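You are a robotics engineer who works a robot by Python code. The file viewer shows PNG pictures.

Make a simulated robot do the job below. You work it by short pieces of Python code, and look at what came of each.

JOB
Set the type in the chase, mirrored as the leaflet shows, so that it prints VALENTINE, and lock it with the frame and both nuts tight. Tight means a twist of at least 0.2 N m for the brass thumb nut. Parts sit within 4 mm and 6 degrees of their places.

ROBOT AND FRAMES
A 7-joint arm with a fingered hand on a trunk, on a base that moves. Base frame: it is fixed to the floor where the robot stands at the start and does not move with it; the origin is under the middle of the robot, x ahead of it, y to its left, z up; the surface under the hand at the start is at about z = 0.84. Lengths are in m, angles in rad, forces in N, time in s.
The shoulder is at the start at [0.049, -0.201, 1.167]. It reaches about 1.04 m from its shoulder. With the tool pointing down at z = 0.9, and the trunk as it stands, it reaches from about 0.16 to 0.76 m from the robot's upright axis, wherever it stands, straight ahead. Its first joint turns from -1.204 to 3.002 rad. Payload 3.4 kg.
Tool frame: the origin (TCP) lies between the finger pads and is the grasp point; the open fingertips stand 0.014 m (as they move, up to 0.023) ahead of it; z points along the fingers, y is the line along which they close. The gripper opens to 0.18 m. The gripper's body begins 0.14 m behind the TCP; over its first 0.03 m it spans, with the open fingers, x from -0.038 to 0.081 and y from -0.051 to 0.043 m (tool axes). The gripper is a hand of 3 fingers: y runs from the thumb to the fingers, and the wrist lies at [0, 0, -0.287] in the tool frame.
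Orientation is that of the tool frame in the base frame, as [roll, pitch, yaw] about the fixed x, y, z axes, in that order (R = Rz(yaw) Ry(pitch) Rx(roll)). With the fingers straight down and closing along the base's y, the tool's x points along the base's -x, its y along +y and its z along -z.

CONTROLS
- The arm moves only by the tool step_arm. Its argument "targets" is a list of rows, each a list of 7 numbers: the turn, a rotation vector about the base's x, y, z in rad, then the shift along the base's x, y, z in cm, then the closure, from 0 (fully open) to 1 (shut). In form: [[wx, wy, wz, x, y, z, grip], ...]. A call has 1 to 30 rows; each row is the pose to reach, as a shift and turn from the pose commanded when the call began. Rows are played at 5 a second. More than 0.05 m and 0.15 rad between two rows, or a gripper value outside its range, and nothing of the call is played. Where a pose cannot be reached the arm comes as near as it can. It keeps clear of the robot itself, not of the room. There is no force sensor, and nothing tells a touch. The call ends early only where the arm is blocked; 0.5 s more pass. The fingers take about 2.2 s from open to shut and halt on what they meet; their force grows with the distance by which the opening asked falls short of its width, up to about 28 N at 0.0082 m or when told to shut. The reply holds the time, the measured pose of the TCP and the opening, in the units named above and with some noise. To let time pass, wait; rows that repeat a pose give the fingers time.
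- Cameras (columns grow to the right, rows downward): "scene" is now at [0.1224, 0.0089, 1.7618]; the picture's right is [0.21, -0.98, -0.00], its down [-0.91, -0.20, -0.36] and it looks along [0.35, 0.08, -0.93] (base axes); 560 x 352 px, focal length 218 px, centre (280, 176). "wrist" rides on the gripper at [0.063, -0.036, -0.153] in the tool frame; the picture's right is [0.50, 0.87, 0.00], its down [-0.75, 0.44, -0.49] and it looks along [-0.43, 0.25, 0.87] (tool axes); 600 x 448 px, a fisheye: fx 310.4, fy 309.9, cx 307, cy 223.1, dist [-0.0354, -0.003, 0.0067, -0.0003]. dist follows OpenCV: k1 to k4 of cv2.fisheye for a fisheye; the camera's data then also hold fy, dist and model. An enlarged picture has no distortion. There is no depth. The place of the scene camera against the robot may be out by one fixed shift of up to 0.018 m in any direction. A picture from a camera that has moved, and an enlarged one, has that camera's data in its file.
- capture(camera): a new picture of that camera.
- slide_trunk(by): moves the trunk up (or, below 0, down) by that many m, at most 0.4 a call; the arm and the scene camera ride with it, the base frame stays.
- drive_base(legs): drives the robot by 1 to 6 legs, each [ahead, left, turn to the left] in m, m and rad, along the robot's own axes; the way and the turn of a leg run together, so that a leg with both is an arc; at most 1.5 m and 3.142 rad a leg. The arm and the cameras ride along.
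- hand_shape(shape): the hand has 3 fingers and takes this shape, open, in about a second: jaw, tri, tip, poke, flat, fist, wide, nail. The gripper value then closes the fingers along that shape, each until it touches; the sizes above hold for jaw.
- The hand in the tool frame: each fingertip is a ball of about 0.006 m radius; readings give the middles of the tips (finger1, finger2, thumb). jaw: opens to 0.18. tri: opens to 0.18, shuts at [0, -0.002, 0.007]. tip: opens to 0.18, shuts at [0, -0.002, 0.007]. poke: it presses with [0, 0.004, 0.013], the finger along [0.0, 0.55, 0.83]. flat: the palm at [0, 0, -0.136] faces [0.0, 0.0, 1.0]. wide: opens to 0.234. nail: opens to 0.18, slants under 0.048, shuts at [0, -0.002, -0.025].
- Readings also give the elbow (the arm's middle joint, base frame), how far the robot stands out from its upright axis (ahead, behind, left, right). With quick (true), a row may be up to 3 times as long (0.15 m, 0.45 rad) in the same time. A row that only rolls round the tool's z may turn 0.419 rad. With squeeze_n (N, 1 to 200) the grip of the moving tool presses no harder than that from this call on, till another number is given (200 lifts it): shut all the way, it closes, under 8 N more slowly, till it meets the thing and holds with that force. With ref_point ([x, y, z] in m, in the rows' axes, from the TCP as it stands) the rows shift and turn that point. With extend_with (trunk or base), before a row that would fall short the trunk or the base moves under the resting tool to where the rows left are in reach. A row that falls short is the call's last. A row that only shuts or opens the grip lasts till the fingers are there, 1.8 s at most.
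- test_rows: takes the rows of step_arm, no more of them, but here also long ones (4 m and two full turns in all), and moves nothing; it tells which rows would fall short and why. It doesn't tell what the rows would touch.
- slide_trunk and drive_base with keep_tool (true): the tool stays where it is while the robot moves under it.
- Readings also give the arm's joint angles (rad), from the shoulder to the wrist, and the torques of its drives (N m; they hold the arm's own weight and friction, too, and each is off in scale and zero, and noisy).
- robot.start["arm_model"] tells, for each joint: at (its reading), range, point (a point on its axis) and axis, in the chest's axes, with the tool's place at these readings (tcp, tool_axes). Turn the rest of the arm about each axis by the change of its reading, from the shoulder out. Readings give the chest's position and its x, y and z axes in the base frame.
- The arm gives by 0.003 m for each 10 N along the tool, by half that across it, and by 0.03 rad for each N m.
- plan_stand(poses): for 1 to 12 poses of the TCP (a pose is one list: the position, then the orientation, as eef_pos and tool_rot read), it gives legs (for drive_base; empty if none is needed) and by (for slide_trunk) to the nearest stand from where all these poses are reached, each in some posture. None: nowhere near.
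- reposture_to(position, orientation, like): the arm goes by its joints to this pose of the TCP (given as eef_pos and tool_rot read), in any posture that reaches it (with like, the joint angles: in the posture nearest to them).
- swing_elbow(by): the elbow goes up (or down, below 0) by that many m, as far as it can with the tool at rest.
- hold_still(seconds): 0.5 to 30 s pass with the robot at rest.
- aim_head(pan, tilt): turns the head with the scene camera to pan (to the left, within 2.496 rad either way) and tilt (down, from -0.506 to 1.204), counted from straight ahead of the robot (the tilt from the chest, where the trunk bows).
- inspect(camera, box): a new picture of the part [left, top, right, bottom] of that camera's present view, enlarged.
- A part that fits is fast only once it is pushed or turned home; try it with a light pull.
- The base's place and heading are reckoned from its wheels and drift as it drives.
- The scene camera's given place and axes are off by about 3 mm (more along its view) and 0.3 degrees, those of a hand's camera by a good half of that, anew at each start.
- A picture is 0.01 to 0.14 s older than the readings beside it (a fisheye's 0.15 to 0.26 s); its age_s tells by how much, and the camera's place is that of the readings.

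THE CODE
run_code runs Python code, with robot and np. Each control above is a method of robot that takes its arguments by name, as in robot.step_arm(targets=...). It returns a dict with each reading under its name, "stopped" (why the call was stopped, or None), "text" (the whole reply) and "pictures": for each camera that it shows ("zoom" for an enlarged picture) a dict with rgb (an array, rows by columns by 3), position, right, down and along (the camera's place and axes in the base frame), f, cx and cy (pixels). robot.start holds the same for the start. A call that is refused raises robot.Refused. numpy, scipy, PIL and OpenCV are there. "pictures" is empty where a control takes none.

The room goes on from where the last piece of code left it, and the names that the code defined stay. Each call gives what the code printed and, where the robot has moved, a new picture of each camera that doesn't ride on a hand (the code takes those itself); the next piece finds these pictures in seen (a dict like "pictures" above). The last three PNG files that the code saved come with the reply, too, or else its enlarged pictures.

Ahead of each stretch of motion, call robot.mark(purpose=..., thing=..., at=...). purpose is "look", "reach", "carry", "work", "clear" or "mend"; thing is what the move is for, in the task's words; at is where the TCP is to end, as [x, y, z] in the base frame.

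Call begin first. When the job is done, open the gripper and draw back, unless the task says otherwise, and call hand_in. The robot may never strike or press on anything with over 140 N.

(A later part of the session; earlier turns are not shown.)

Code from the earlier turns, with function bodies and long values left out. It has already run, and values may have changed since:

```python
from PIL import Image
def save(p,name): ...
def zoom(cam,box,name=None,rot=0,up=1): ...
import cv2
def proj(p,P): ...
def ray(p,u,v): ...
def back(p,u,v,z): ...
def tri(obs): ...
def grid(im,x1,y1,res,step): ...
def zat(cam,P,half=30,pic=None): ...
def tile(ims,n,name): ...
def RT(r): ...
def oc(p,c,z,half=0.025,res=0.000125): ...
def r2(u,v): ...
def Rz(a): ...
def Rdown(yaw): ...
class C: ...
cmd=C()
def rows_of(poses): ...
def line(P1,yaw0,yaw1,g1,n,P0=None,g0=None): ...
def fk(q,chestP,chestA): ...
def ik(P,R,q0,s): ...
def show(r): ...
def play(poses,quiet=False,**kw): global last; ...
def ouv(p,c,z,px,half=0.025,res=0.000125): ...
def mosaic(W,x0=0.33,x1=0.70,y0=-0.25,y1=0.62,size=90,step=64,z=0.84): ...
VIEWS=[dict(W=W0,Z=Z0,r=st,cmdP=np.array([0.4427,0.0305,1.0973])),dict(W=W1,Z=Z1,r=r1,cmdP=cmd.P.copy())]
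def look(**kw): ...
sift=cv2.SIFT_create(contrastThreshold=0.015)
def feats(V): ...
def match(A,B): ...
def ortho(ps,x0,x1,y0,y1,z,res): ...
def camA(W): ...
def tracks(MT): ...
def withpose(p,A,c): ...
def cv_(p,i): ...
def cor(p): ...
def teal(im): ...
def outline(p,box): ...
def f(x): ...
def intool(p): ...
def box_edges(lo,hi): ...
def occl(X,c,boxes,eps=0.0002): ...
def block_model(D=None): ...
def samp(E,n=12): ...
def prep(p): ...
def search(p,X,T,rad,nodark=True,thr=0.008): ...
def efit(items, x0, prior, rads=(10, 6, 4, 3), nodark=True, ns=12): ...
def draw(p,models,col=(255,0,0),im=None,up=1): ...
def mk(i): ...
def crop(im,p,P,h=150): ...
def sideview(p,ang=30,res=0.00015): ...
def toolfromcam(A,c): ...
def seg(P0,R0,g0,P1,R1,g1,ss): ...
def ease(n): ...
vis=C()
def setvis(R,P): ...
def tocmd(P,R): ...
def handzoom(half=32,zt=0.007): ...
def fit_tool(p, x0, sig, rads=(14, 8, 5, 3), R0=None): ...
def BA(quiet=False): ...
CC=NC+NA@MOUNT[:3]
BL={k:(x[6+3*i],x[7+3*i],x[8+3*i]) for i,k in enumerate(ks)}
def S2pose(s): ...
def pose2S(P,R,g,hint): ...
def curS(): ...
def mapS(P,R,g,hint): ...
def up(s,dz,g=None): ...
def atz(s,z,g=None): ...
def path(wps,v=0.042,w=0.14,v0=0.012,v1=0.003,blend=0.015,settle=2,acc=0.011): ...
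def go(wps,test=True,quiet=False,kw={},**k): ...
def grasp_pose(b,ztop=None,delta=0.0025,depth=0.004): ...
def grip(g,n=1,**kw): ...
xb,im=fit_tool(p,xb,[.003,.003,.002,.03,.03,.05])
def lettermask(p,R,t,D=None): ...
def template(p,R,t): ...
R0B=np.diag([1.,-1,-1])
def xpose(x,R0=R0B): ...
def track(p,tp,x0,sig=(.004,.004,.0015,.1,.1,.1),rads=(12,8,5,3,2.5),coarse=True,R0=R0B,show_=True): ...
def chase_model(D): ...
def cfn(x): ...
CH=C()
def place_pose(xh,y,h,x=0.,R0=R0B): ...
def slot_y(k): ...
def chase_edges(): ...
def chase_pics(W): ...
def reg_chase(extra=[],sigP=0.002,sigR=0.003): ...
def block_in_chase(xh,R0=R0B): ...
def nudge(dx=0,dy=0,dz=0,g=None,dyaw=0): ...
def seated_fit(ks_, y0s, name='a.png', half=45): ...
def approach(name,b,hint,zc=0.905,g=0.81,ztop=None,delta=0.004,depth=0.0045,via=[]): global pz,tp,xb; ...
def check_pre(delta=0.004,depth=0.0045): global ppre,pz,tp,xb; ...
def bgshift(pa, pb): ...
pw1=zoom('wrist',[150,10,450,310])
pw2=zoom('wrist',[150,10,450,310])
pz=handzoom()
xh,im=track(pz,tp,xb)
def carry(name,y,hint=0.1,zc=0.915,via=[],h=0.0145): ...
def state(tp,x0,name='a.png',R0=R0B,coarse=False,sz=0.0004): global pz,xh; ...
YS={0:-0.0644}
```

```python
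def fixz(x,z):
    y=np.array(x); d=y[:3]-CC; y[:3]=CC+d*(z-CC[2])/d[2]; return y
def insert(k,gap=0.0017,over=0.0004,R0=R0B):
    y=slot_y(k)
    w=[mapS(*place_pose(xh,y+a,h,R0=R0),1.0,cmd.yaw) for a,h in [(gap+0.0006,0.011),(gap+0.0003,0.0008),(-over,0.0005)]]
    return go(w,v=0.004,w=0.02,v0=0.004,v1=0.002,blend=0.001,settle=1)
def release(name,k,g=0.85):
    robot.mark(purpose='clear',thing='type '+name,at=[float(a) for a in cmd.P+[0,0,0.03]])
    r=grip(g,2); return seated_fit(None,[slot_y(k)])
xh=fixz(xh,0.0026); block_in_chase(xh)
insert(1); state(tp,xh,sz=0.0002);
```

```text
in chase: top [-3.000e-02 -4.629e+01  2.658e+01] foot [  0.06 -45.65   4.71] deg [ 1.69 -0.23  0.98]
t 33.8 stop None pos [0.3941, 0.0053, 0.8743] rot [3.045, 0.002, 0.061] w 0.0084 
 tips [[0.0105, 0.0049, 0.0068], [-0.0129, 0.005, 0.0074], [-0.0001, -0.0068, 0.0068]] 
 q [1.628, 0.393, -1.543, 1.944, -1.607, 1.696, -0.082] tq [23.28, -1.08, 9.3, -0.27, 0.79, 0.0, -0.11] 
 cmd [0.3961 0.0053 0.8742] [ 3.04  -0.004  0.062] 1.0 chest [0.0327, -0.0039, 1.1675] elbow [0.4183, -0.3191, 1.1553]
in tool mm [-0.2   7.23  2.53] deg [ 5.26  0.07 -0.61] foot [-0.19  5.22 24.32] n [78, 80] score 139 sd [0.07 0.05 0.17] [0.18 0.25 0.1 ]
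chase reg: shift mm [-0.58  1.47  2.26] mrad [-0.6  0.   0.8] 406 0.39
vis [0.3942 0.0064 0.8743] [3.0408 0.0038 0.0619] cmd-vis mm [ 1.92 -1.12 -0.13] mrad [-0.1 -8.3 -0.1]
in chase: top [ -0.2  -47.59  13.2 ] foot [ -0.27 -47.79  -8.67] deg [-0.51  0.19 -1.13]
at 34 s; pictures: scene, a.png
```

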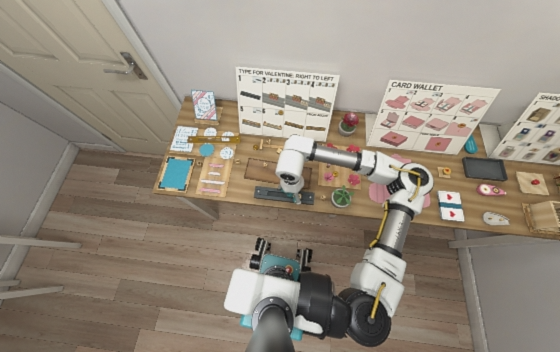

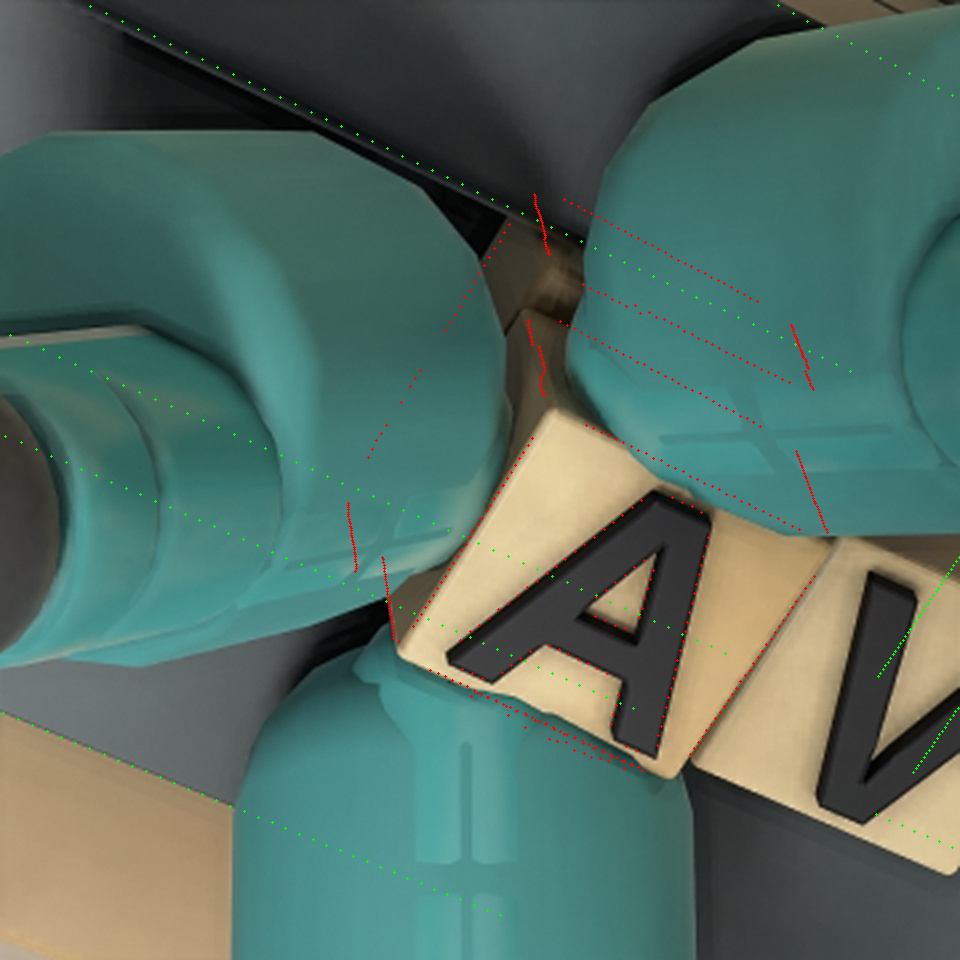

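```python
robot.mark(purpose='clear',thing='type A',at=[float(a) for a in cmd.P+[0,0,0.03]])
r=grip(0.85,2); seated_fit(None,[slot_y(1),slot_y(0)]); print(slot_y(1))
W=robot.capture(camera='wrist')['pictures']['wrist']; save(W,'b.png')
p=zat('scene',[0.42,-0.16,0.88],45); Image.fromarray(np.array(p['rgb']).astype(np.uint8)).resize((1120,704),Image.LANCZOS).save('c.png')
```

```text
t 35.1 stop None pos [0.3942, 0.0052, 0.8743] rot [3.045, 0.002, 0.062] w 0.0271 
 tips [[0.0184, 0.0093, 0.0066], [-0.0182, 0.0108, 0.0073], [-0.0012, -0.0192, 0.0075]] 
 q [1.628, 0.393, -1.543, 1.944, -1.609, 1.696, -0.082] tq [23.53, -2.19, 9.22, -1.06, 0.94, 0.07, -0.06] 
 cmd [0.3961 0.0053 0.8742] [ 3.04  -0.004  0.062] 0.85 chest [0.0327, -0.0039, 1.1675] elbow [0.4183, -0.3191, 1.1553]
chase reg: shift mm [-0.49  0.33  1.5 ] mrad [ 0.8 -1.   0.4] 419 0.37
vis [0.3944 0.0051 0.8735] [3.0417e+00 2.3000e-03 6.1600e-02] cmd-vis mm [1.78 0.19 0.62] mrad [-1.  -6.9  0.2]
seated [ 3.000e-02 -4.851e+01  1.182e+01] [-0.3  -0.52  0.67] 165 0.72
seated [ -0.15 -64.77  11.45] [1.41 1.08 0.03] 119 0.55
-0.04895000000000001
at 35 s; pictures: scene, a.png, b.png, c.png
```

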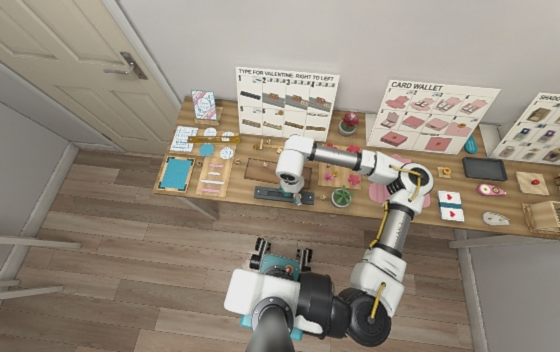

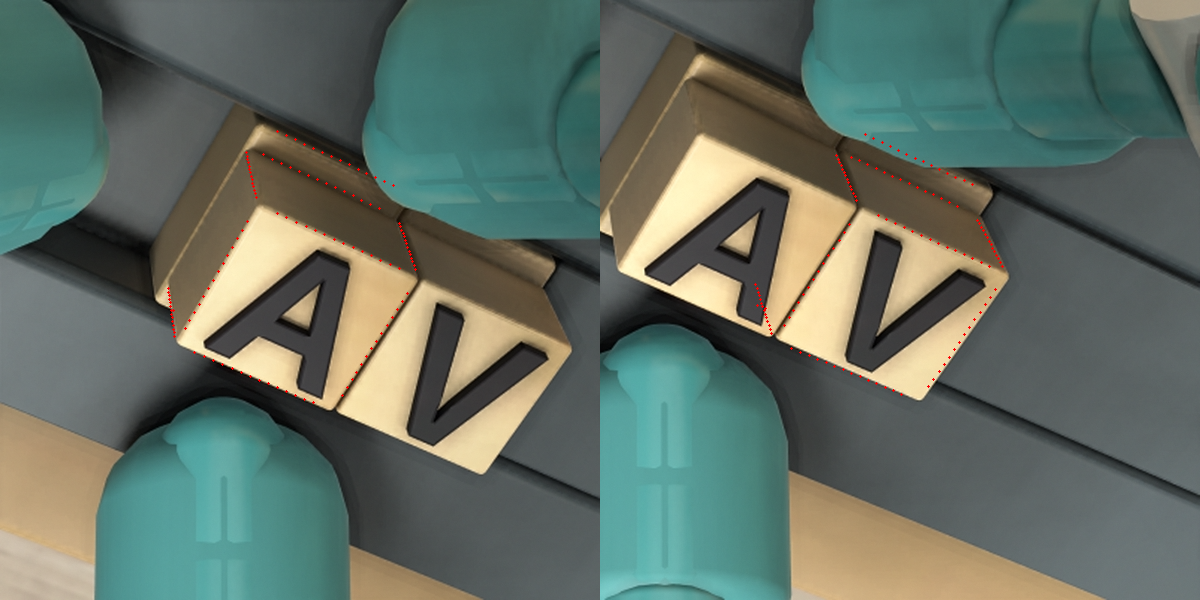

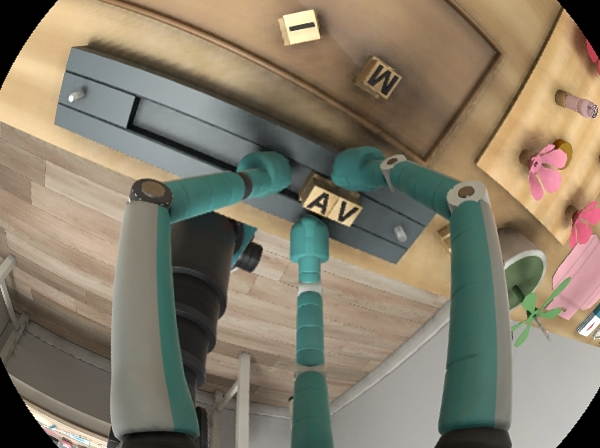

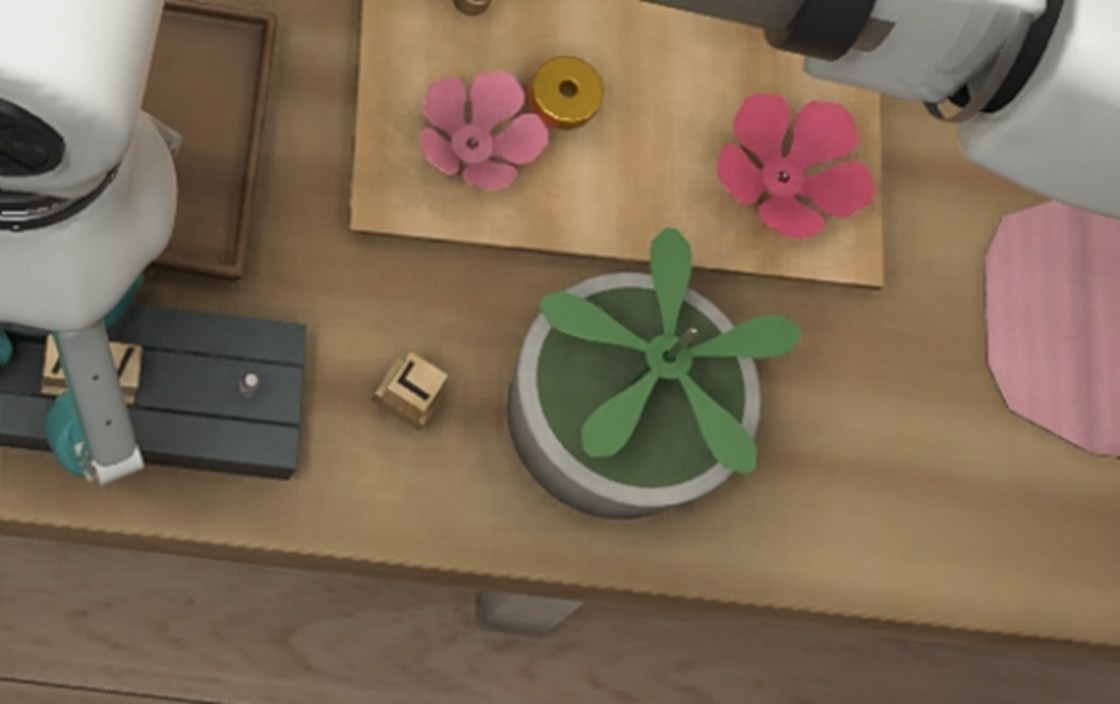

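```python
def og(vi,z,x0=0.33,x1=0.60,y0=-0.30,y1=-0.06,res=0.0004):
    V=VIEWS[vi]; ps=[cv_(p,vi) for p in V['Z']]
    base=ortho([cv_(V['W'],vi)],x0,x1,y0,y1,z,res); o=ortho(ps,x0,x1,y0,y1,z,res); m=o.sum(2)>0; base[m]=o[m]
    return grid(base,x1,y1,res,0.04)
tile([og(0,0.92),og(1,0.92)],2,'a.png')
tile([og(2,0.92),og(4,0.92)],2,'b.png')
```

```text
at 35 s; pictures: a.png, b.png
```

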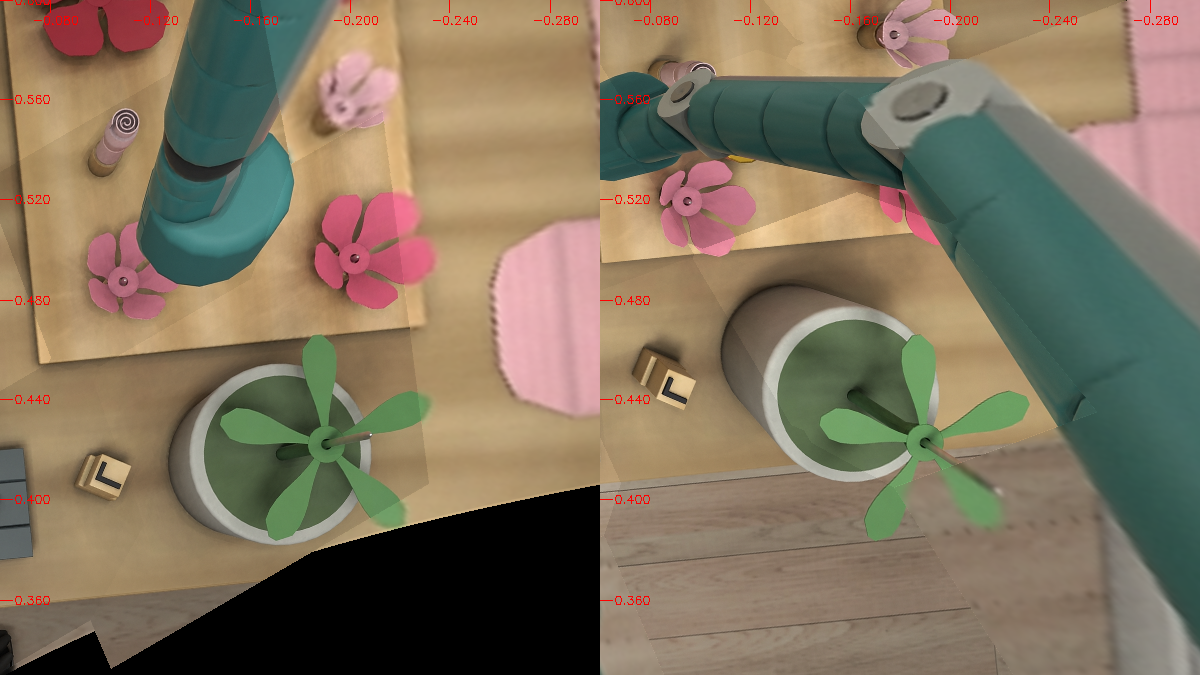

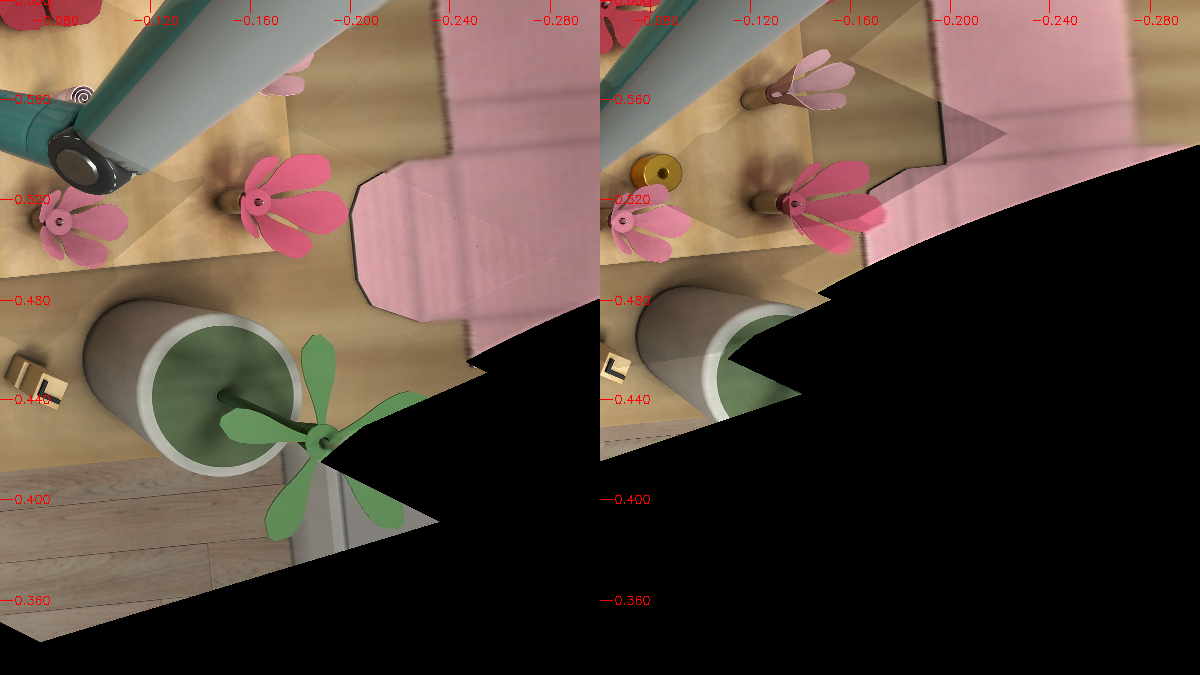

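```python
def t3(*obs,z=0.92,x1=0.60,y1=-0.06,res=0.0004):
    o=[]
    for vi,u,v in obs:
        p=cv_(VIEWS[vi]['W'],vi); o.append((p,*proj(p,np.array([x1-(v+.5)*res,y1-(u+.5)*res,z]))))
    X,e=tri(o); return X.round(4),np.round(e,4)
print('leaf left tip',t3((0,220,423),(1,220,423),(2,220,423)))
print('leaf near tip',t3((0,275,539),(1,275,539),(2,274,540)))
print('hub',t3((0,326,444),(1,324,442)))
print('wire tip',t3((0,370,435),(1,399,491)))
print('pot rim centre',t3((0,280,454),(1,251,394),(2,220,394)))
print('pink centre',t3((0,123,281),(1,88,201),(2,60,222),(4,23,221)))
print('pink petal tip right',t3((1,155,207),(2,128,222),(4,91,221)))
print('pink petal near',t3((0,135,319),(1,118,255),(2,95,268),(4,63,262)))
print('bud top',t3((0,126,121),(2,83,96)))
print('pink2 centre',t3((0,355,258),(2,259,202),(4,196,203)))
print('light centre',t3((0,341,107),(1,294,35),(4,176,94)))
def finger_pts(r):
    # joints of one finger in its plane (radius, z) for tip radius r
    a=np.interp(r,[0.006,0.028,0.0555,0.096],[0.036,0.0523,0.070,0.092]); az=np.interp(r,[0.006,0.028,0.0555,0.096],[-0.020,-0.0257,-0.030,-0.0327])
    b=np.interp(r,[0.006,0.028,0.096],[0.059,0.0642,0.077]); bz=np.interp(r,[0.006,0.028,0.096],[-0.070,-0.074,-0.080])
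    return np.array([[r,0.007],[a,az],[b,bz],[0.032,-0.145]])
def hand_pts(P,R,r):
    out=[];fp=finger_pts(r)
    for ang in (30,150,-90):
        e=np.array([np.cos(np.radians(ang)),np.sin(np.radians(ang)),0])
        Q=fp[:,:1]*e+fp[:,1:]*np.array([0,0,1.]); out.append(np.concatenate([np.linspace(Q[i],Q[i+1],12) for i in range(3)])@R.T+P)
    return out
P,R=grasp_pose(BL['L'],delta=0.003)
for h in hand_pts(P,R,0.023): print(h[[0,11,23,35]].round(3))
print('cam',P+R@CC)
```

```text
leaf left tip (array([ 0.4306, -0.1482,  0.92  ]), array([0., 0., 0.]))
leaf near tip (array([ 0.3841, -0.1701,  0.92  ]), array([0.0002, 0.0002, 0.0004]))
hub (array([ 0.4223, -0.1911,  0.9188]), array([0.0002, 0.0002]))
wire tip (array([ 0.4221, -0.1914,  0.9473]), array([0.0001, 0.0001]))
pot rim centre (array([ 0.4224, -0.1911,  0.8825]), array([0.0002, 0.0002, 0.0003]))
pink centre (array([ 0.5061, -0.1276,  0.8613]), array([0.0001, 0.0001, 0.0001, 0.0001]))
pink petal tip right (array([ 0.5074, -0.1497,  0.878 ]), array([0.0002, 0.0001, 0.0002]))
pink petal near (array([ 0.4848, -0.1292,  0.8813]), array([0.003 , 0.0016, 0.0009, 0.0006]))
bud top (array([ 0.5697, -0.1217,  0.8846]), array([0.0001, 0.0001]))
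pink2 centre (array([ 0.5172, -0.237 ,  0.8613]), array([0.0002, 0.0002, 0.0003]))
light centre (array([ 0.5888, -0.2319,  0.8577]), array([0.0011, 0.0007, 0.001 ]))
[[ 0.399 -0.136  0.859]
 [ 0.378 -0.151  0.89 ]
 [ 0.367 -0.16   0.939]
 [ 0.392 -0.141  1.011]]
[[ 0.415 -0.099  0.859]
 [ 0.412 -0.074  0.89 ]
 [ 0.41  -0.059  0.939]
 [ 0.413 -0.09   1.011]]
[[ 0.438 -0.131  0.859]
 [ 0.462 -0.141  0.89 ]
 [ 0.475 -0.147  0.939]
 [ 0.447 -0.135  1.011]]
cam [ 0.42739693 -0.19313693  1.01921396]
at 35 s; pictures: none, as the robot has not moved
```

```python
def approach(name,b,hint,zc=0.905,g=0.81,ztop=None,delta=0.0035,depth=0.0045,via=[],z0=None):
    P,R=grasp_pose(b,ztop,delta,depth); sg=mapS(P,R,g,hint)
    robot.mark(purpose='reach',thing='type '+name,at=[float(a) for a in P])
    r=go([atz(curS(),z0 or zc),*via,atz(sg,zc),sg],blend=0.012,settle=3,v1=0.001)
    return check_pre(delta,depth)
approach('L',BL['L'],-2,zc=0.95,z0=0.91,g=0.82)
save(robot.capture(camera='wrist')['pictures']['wrist'],'b.png')
```

```text
t 40.2 stop None pos [0.4186, -0.1213, 0.8655] rot [-3.131, 0.002, -1.978] w 0.0319 
 tips [[0.0189, 0.0112, 0.007], [-0.0189, 0.0108, 0.0072], [0.0004, -0.0214, 0.0072]] 
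 q [1.607, 0.833, -1.522, 2.082, -1.618, 1.595, 1.653] tq [20.7, -0.7, 8.87, -0.37, 0.88, -0.02, -0.09] 
 cmd [ 0.4194 -0.122   0.8661] [-3.135e+00  2.000e-03 -1.978e+00] 0.82 chest [0.034, -0.0062, 1.1655] elbow [0.3353, -0.4619, 1.1523]
in tool mm [1.23 4.35 3.53] deg [-0.19  0.01 -1.35] 293 0.54
{'Xb': 365, 'Tb': 365, 'XL': 102, 'TL': 102}
at 40 s; pictures: scene, a.png, b.png
```

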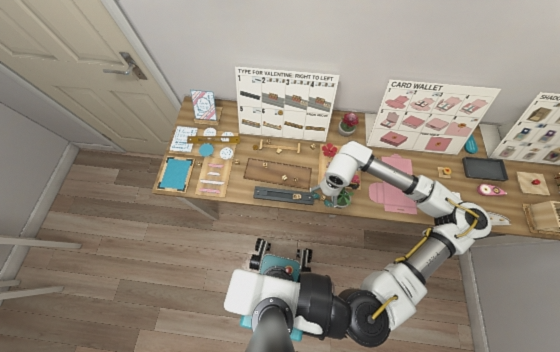

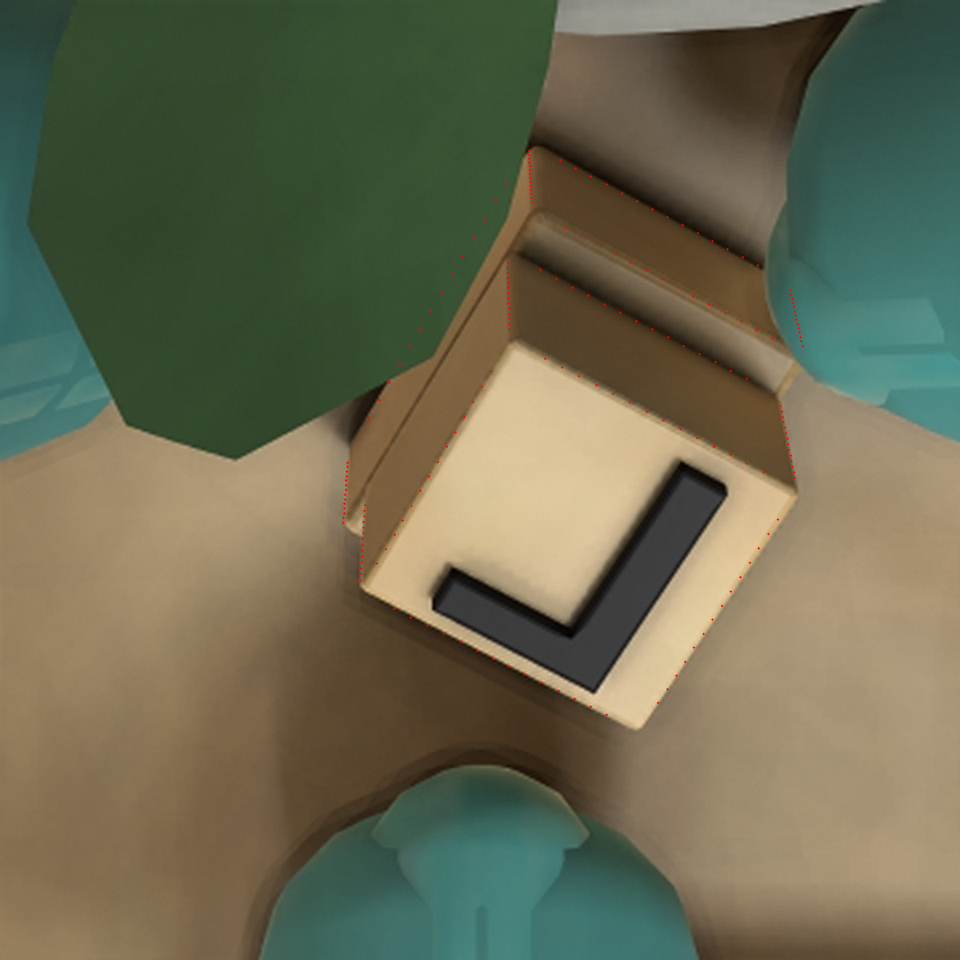

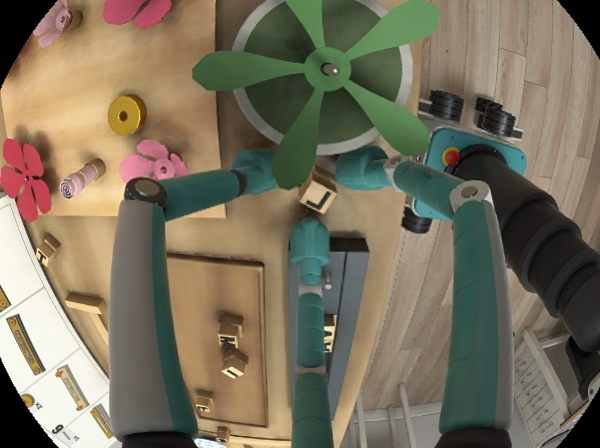

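```python
WL=look(); iL=len(VIEWS)-1; VIEWS[iL]['settled']=True
ZN2=zoom('wrist',[90,80,170,160])
def prep(p):
    if 'gx' not in p:
        im=np.asarray(p['rgb']).astype(np.float32); g=cv2.GaussianBlur(np.log(im+20),(0,0),1.0)
        p['gx']=cv2.Sobel(g,cv2.CV_32F,1,0)/8; p['gy']=cv2.Sobel(g,cv2.CV_32F,0,1)/8
        hsv=cv2.cvtColor(np.asarray(p['rgb']).astype(np.uint8),cv2.COLOR_RGB2HSV)
        p['teal']=cv2.dilate(((hsv[...,0]>45)&(hsv[...,0]<100)&(hsv[...,1]>75)&(hsv[...,2]>45)).astype(np.uint8),np.ones((9,9)))>0
        p['dark']=cv2.dilate(((hsv[...,2]<85)&(hsv[...,1]<70)).astype(np.uint8),np.ones((7,7)))>0
    return p
def template(p,R,t):
    E,B=block_model(); X,T=samp(E,30); v=~occl(X,R.T@(p['position']-t),B)
    m=lettermask(p,R,t); cs,_=cv2.findContours(m,cv2.RETR_LIST,cv2.CHAIN_APPROX_NONE); XL=[];TL=[]
    def bp(u):
        d=R.T@ray(p,*u); o=R.T@(p['position']-t); return o+d*(0.0007-o[2])/d[2]
    for c in cs:
        c=c[:,0].astype(float)
        if len(c)<60: continue
        for i in range(0,len(c),6):
            a,b,cc=c[(i-6)%len(c)],c[i],c[(i+6)%len(c)]
            if np.linalg.norm(b-(a+cc)/2)>1.2: continue
            tt=bp(cc)-bp(a); XL.append(bp(b)); TL.append(tt/np.linalg.norm(tt))
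    XL=np.array(XL);TL=np.array(TL)
    q,n,ok,wt=search(p,XL@R.T+t,TL@R.T,2.5,False); XL=np.array([bp(u) for u in q[ok]]); TL=TL[ok]
    return dict(Xb=X[v],Tb=T[v],XL=XL,TL=TL)
tp=template(intool(ppre),*xpose(xb))
def close_and_track(sq=8):
    global xh,pz
    r=grip(1.0,2,squeeze_n=sq); pz=handzoom(); x0=xb.copy(); x0[2]-=0.0008
    xh,im=track(pz,tp,x0,sig=(.004,.004,.0005,.1,.1,.1)); Image.fromarray(im).save('a.png')
close_and_track()
```

```text
t 42.2 stop None pos [0.4185, -0.1213, 0.8656] rot [-3.131, 0.002, -1.978] w 0.0098 
 tips [[0.0107, 0.0034, 0.0075], [-0.0116, 0.005, 0.0067], [0.0003, -0.0052, 0.0064]] 
 q [1.607, 0.833, -1.522, 2.082, -1.618, 1.597, 1.653] tq [20.87, -1.5, 9.06, -0.79, 0.9, -0.01, -0.06] 
 cmd [ 0.4194 -0.122   0.8661] [-3.135e+00  2.000e-03 -1.978e+00] 1.0 chest [0.034, -0.0062, 1.1655] elbow [0.3353, -0.4619, 1.1523]
in tool mm [-0.06  7.02  1.17] deg [ 7.98  0.01 -2.24] foot [-0.12  3.98 22.83] n [57, 115] score 164 sd [0.06 0.04 0.15] [0.11 0.1  0.09]
at 42 s; pictures: scene, a.png
```

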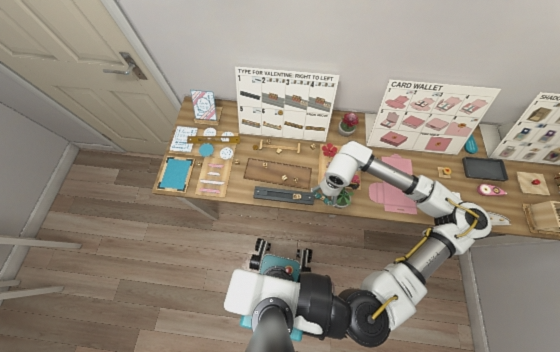

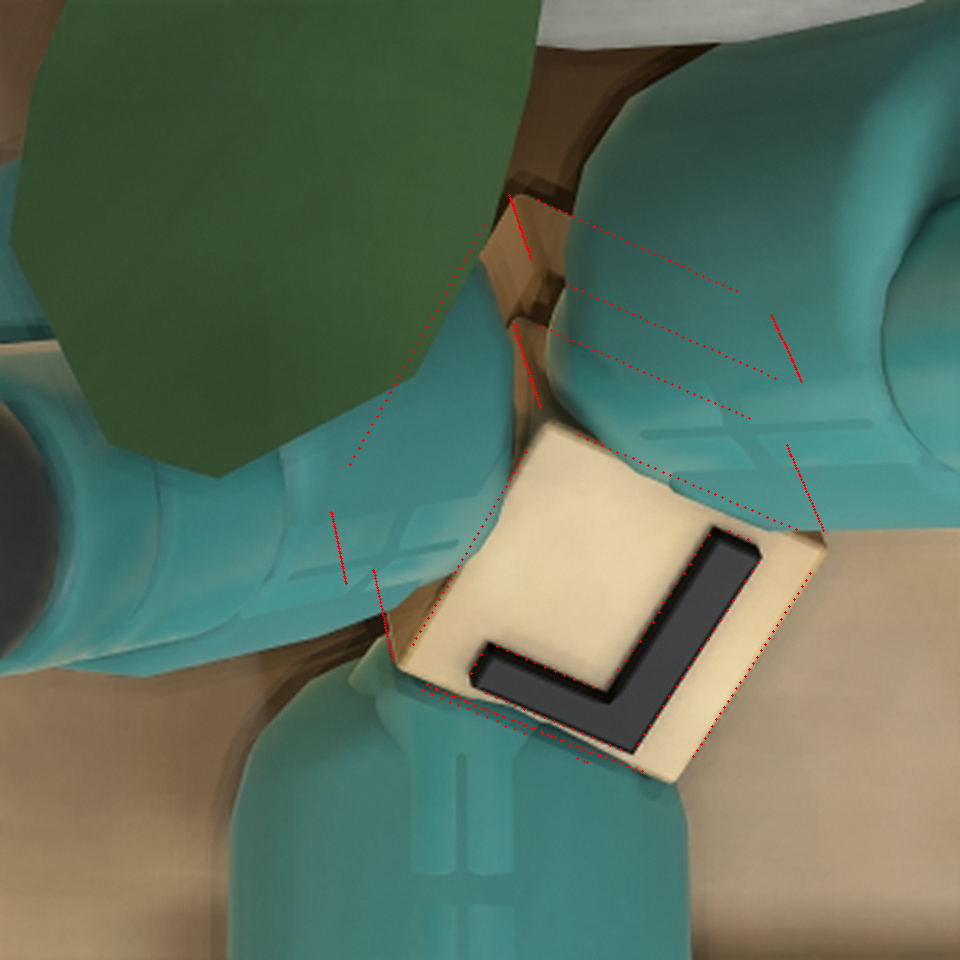

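```python
def carry(name,y,hint=0.1,zc=0.915,via=[],h=0.0145,z0=None):
    P,R=place_pose(xh,y,h); sh=mapS(P,R,1.0,hint)
    robot.mark(purpose='carry',thing='type '+name,at=[float(a) for a in P-[0,0,h]])
    return go([atz(curS(),z0 or zc),*via,atz(sh,zc),sh],settle=3,v1=0.001)
carry('L',slot_y(2)+0.004,z0=0.955,zc=0.92)
state(tp,xh,sz=0.0005);
```

```text
t 47.7 stop None pos [0.3929, 0.0253, 0.8866] rot [3.006, -0.006, 0.053] w 0.0082 
 tips [[0.0103, 0.0044, 0.0064], [-0.0116, 0.005, 0.0067], [0.0003, -0.0052, 0.0064]] 
 q [1.707, 0.311, -1.585, 1.901, -1.555, 1.693, -0.035] tq [23.6, -1.36, 9.45, -1.3, 0.89, 0.13, -0.04] 
 cmd [0.3944 0.0248 0.8861] [ 3.001 -0.009  0.053] 1.0 chest [0.0342, -0.0027, 1.1671] elbow [0.4273, -0.2866, 1.1745]
in tool mm [-0.24  7.41  1.14] deg [ 4.35 -1.52  0.31] foot [-0.82  5.75 22.95] n [53, 76] score 119 sd [0.08 0.06 0.19] [0.14 0.13 0.11]
chase reg: shift mm [-0.46 -0.19 -0.51] mrad [ 1.1 -3.4  0.2] 411 0.55
vis [0.3929 0.0242 0.8851] [ 3.0064 -0.0119  0.0528] cmd-vis mm [1.47 0.57 0.99] mrad [-5.5  2.1  0.6]
in chase: top [  0.07 -29.74  25.66] foot [ -0.3  -31.02   3.82] deg [-3.37  0.89 -2.69]
at 48 s; pictures: scene, a.png
```

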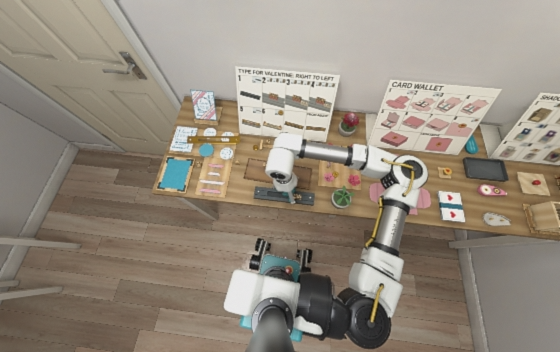

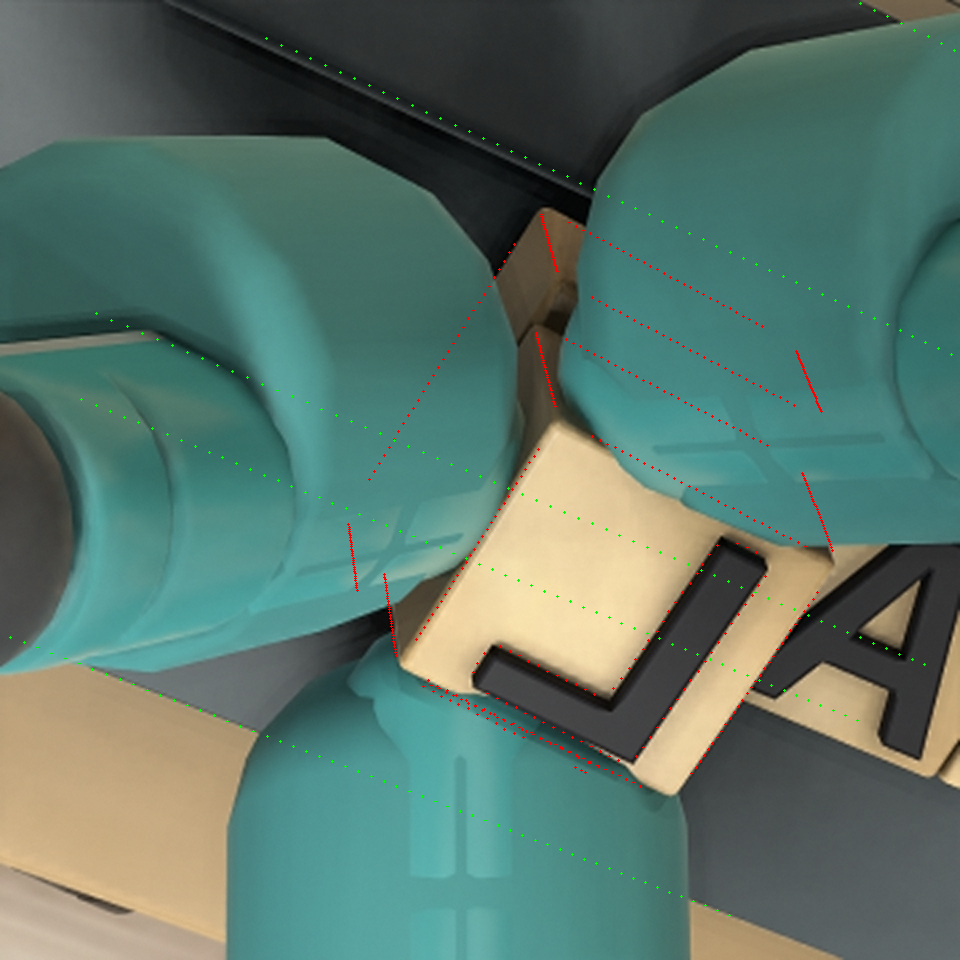

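```python
xh=fixz(xh,0.0018); block_in_chase(xh)
def insert(k,gap=0.0017,over=0.001,R0=R0B,settle=2):
    y=slot_y(k)
    w=[mapS(*place_pose(xh,y+a,h,R0=R0),1.0,cmd.yaw) for a,h in [(gap+0.0006,0.0115),(gap+0.0003,0.0008),(-over,0.0005)]]
    return go(w,v=0.004,w=0.025,v0=0.004,v1=0.002,blend=0.001,settle=settle)
insert(2); state(tp,xh,sz=0.0002);
```

```text
in chase: top [ -0.2  -30.01  25.03] foot [ -0.57 -31.29   3.19] deg [-3.37  0.89 -2.69]
t 49.6 stop None pos [0.3922, 0.023, 0.8742] rot [3.066, -0.02, 0.1] w 0.0088 
 tips [[0.0103, 0.0044, 0.0064], [-0.0116, 0.005, 0.0067], [-0.0002, -0.0064, 0.0058]] 
 q [1.677, 0.367, -1.58, 1.951, -1.597, 1.639, -0.087] tq [23.18, -1.13, 9.67, -1.15, 0.74, 0.12, -0.07] 
 cmd [0.3946 0.0208 0.8735] [ 3.06  -0.024  0.099] 1.0 chest [0.034, -0.0029, 1.1671] elbow [0.4215, -0.3105, 1.1669]
in tool mm [-0.61  7.28  1.59] deg [ 5.02  0.19 -0.42] foot [-0.55  5.36 23.38] n [53, 76] score 123 sd [0.07 0.05 0.16] [0.21 0.31 0.11]
chase reg: shift mm [-0.14  0.47  1.44] mrad [-0.1  1.1  1.3] 363 0.38
vis [0.3933 0.0217 0.8732] [ 3.0646 -0.0183  0.1013] cmd-vis mm [ 1.35 -0.82  0.3 ] mrad [-3.7 -5.8 -1.9]
in chase: top [  0.15 -32.23  12.86] foot [  0.61 -31.99  -9.01] deg [ 0.61 -1.21  0.95]
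at 50 s; pictures: scene, a.png
```

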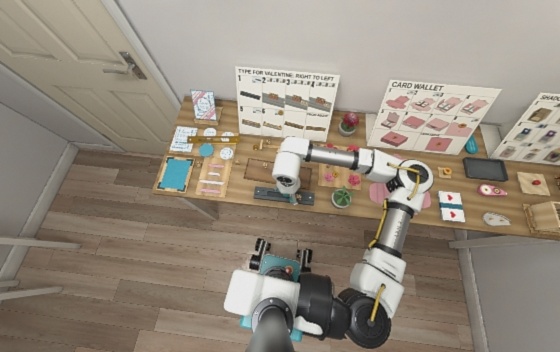

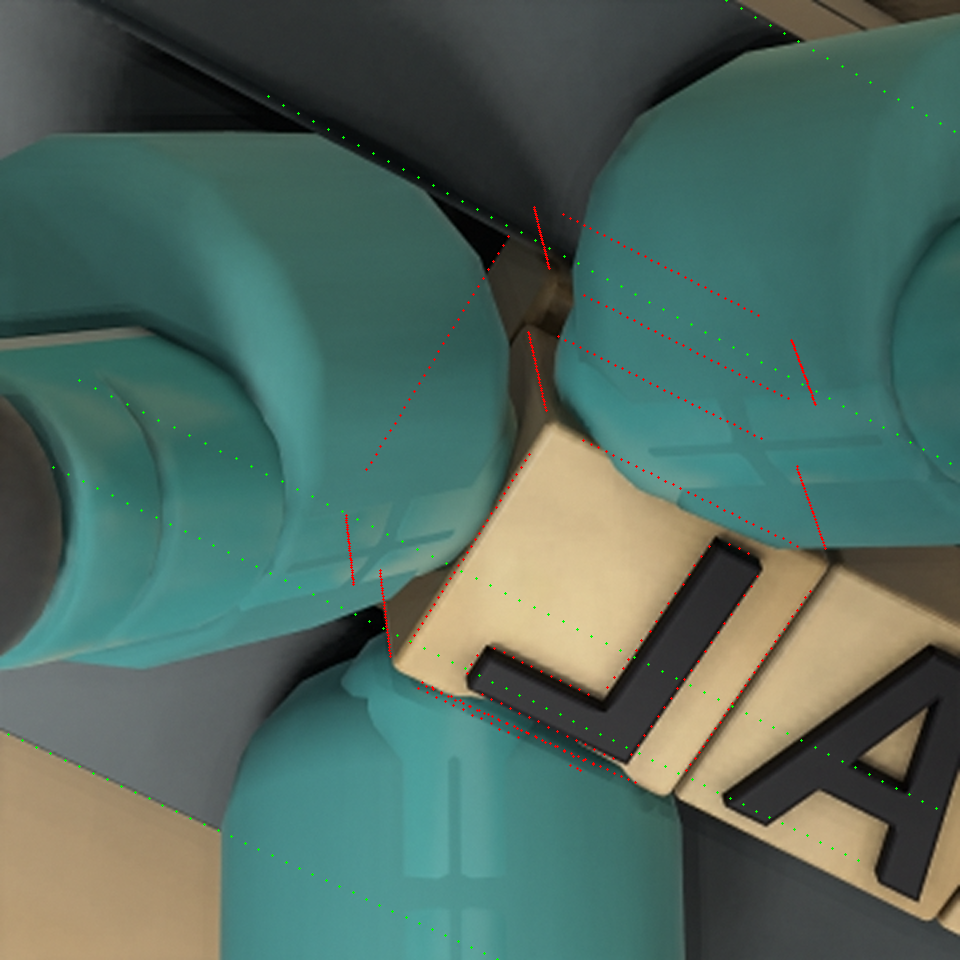

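```python
robot.mark(purpose='clear',thing='type L',at=[float(a) for a in cmd.P+[0,0,0.03]])
r=grip(0.85,2); seated_fit(None,[slot_y(2),slot_y(1),slot_y(0)]); print(slot_y(2))
```

```text
t 51.0 stop None pos [0.3923, 0.0229, 0.8742] rot [3.066, -0.02, 0.1] w 0.0269 
 tips [[0.0166, 0.0098, 0.0067], [-0.0167, 0.0105, 0.0067], [0.0, -0.0196, 0.007]] 
 q [1.677, 0.367, -1.58, 1.951, -1.597, 1.639, -0.087] tq [23.37, -1.97, 9.43, -0.94, 0.94, 0.05, -0.05] 
 cmd [0.3946 0.0208 0.8735] [ 3.06  -0.024  0.099] 0.85 chest [0.0341, -0.0029, 1.1671] elbow [0.4215, -0.3105, 1.1669]
chase reg: shift mm [-0.23 -0.12  1.25] mrad [ 1.4 -2.2  0.5] 421 0.51
vis [0.3933 0.021  0.873 ] [ 3.0655 -0.0218  0.1006] cmd-vis mm [ 1.31 -0.18  0.48] mrad [-5.  -2.4 -1.3]
seated [ -0.09 -33.17  11.  ] [-1.71  0.82 -0.56] 171 0.49
seated [  0.69 -47.97  14.18] [ 0.07  0.92 -0.29] 162 0.52
seated [  0.63 -64.06  13.7 ] [-0.9   0.72 -0.14] 122 0.63
-0.03295000000000001
at 51 s; pictures: scene, a.png
```

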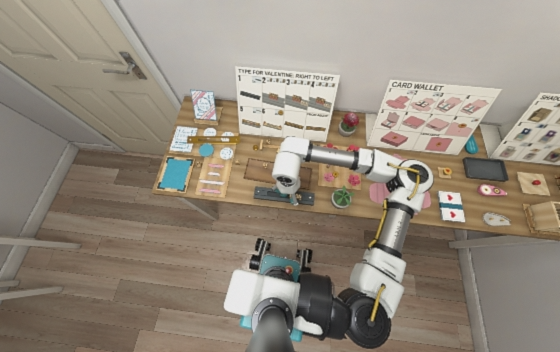

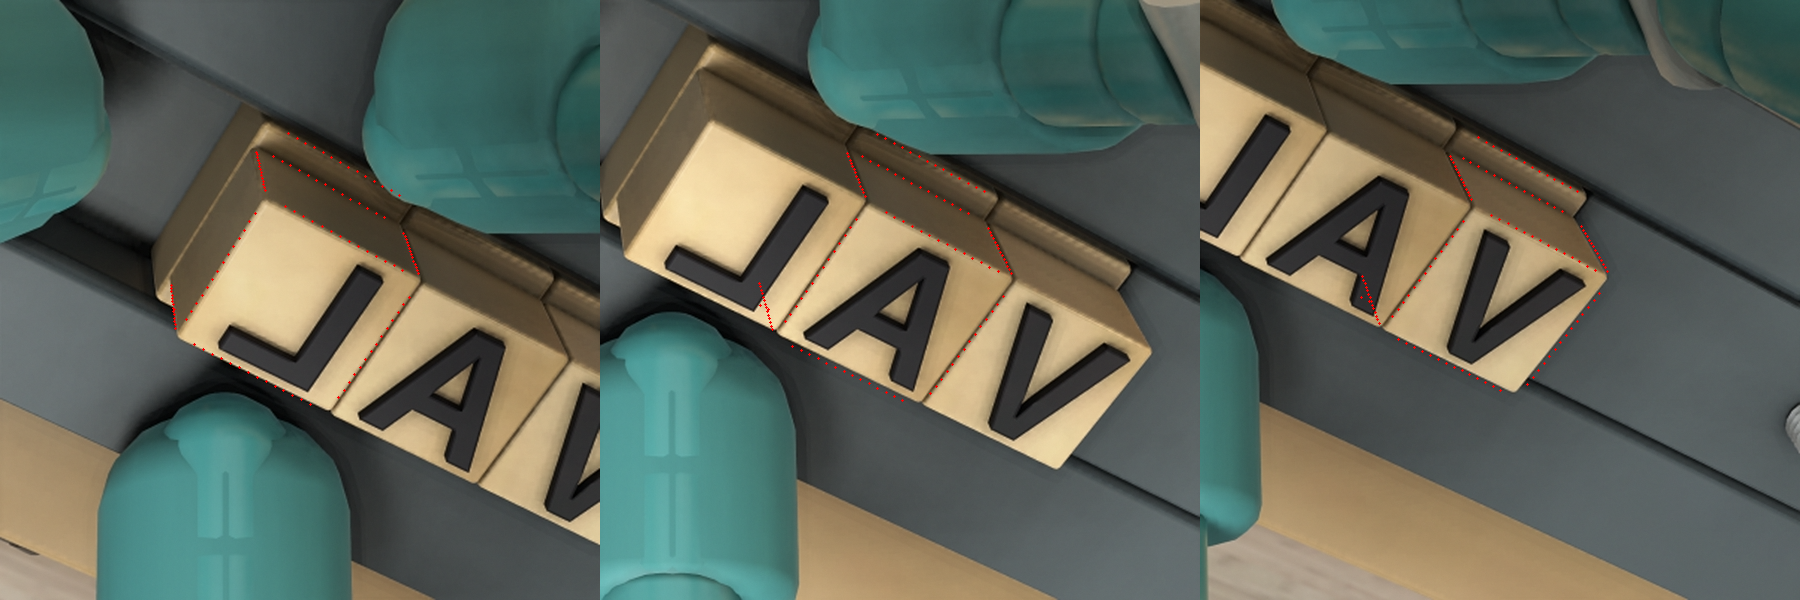

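```python
approach('E',BL['E1'],-1.3,zc=0.91,g=0.80,delta=0.0065)
```

```text
t 55.6 stop None pos [0.5059, 0.2911, 0.8657] rot [-3.136, -0.002, -1.336] w 0.036 
 tips [[0.0207, 0.0116, 0.0073], [-0.0204, 0.0119, 0.0067], [-0.0005, -0.0252, 0.0066]] 
 q [1.653, -0.314, -1.588, 0.887, -1.581, 1.55, 0.967] tq [26.15, -1.66, 7.94, -0.78, 0.91, 0.03, -0.06] 
 cmd [0.5087 0.2899 0.866 ] [-3.14  -0.005 -1.336] 0.8 chest [0.033, -0.0005, 1.1691] elbow [0.4075, -0.051, 1.163]
in tool mm [0.54 6.7  2.98] deg [-0.03 -0.07 -0.29] 321 0.65
{'Xb': 420, 'Tb': 420, 'XL': 123, 'TL': 123}
at 56 s; pictures: scene, a.png
```

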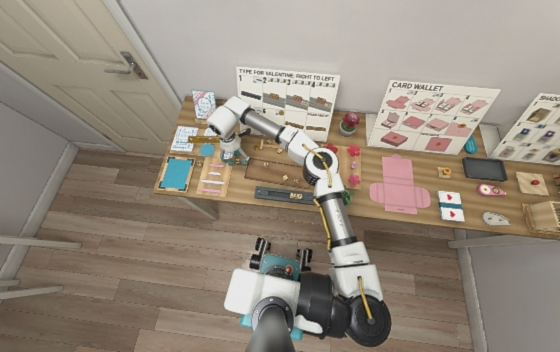

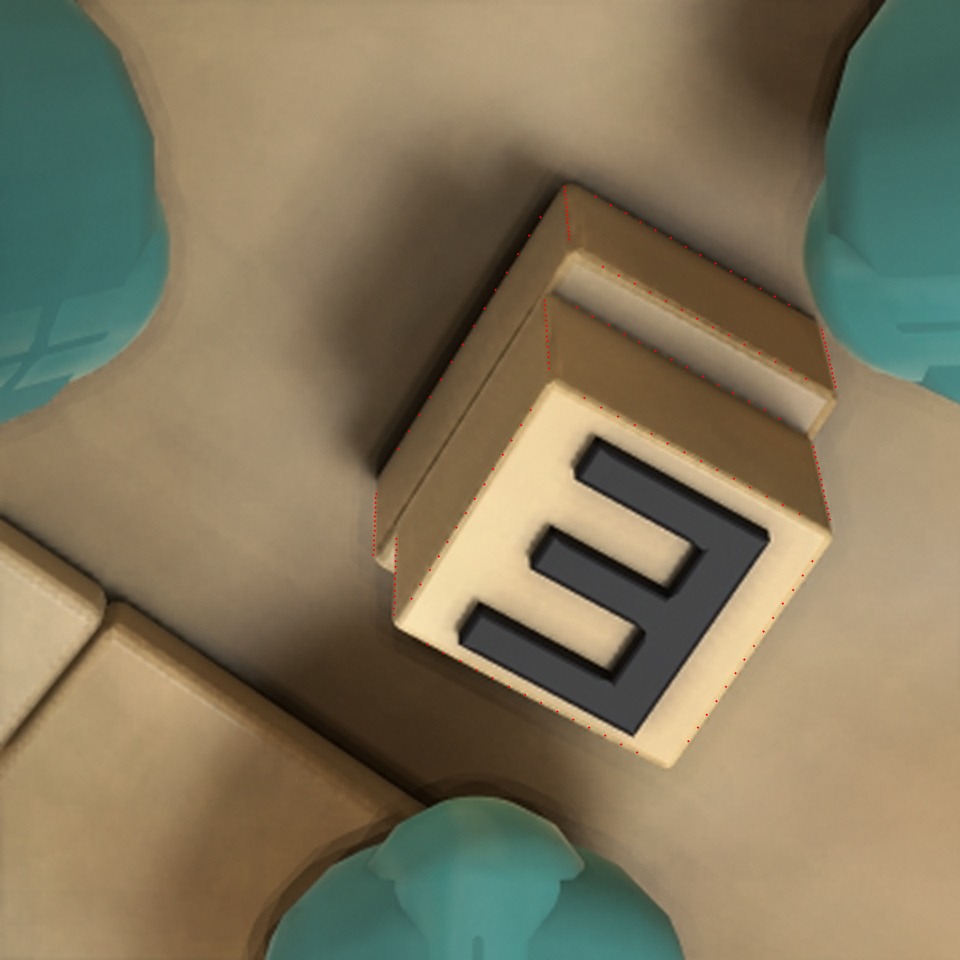

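```python
WE=look(y1=0.70); iE=len(VIEWS)-1; VIEWS[iE]['settled']=True; save(WE,'b.png')
ZE={k:zat('wrist',P_,25,WE) for k,P_ in dict(N2=[0.455,0.455,0.853],h1=[0.61,0.32,0.86],h2=[0.57,0.545,0.86]).items()}
tile([p_['rgb'] for p_ in ZE.values()],3,'c.png')
close_and_track()
```

```text
t 57.5 stop None pos [0.507, 0.2912, 0.8652] rot [-3.136, -0.002, -1.336] w 0.0082 
 tips [[0.0111, 0.0053, 0.0072], [-0.0125, 0.0064, 0.007], [0.0004, -0.0029, 0.0058]] 
 q [1.653, -0.312, -1.588, 0.888, -1.581, 1.55, 0.969] tq [26.05, -2.08, 8.05, -1.1, 0.83, 0.03, -0.11] 
 cmd [0.5087 0.2899 0.866 ] [-3.14  -0.005 -1.336] 1.0 chest [0.0329, -0.0005, 1.1691] elbow [0.4075, -0.051, 1.163]
in tool mm [-0.69  9.12  1.64] deg [ 4.62 -0.56 -0.48] foot [-0.91  7.36 23.45] n [104, 103] score 194 sd [0.05 0.04 0.12] [0.09 0.12 0.08]
at 58 s; pictures: scene, b.png, c.png, a.png
```

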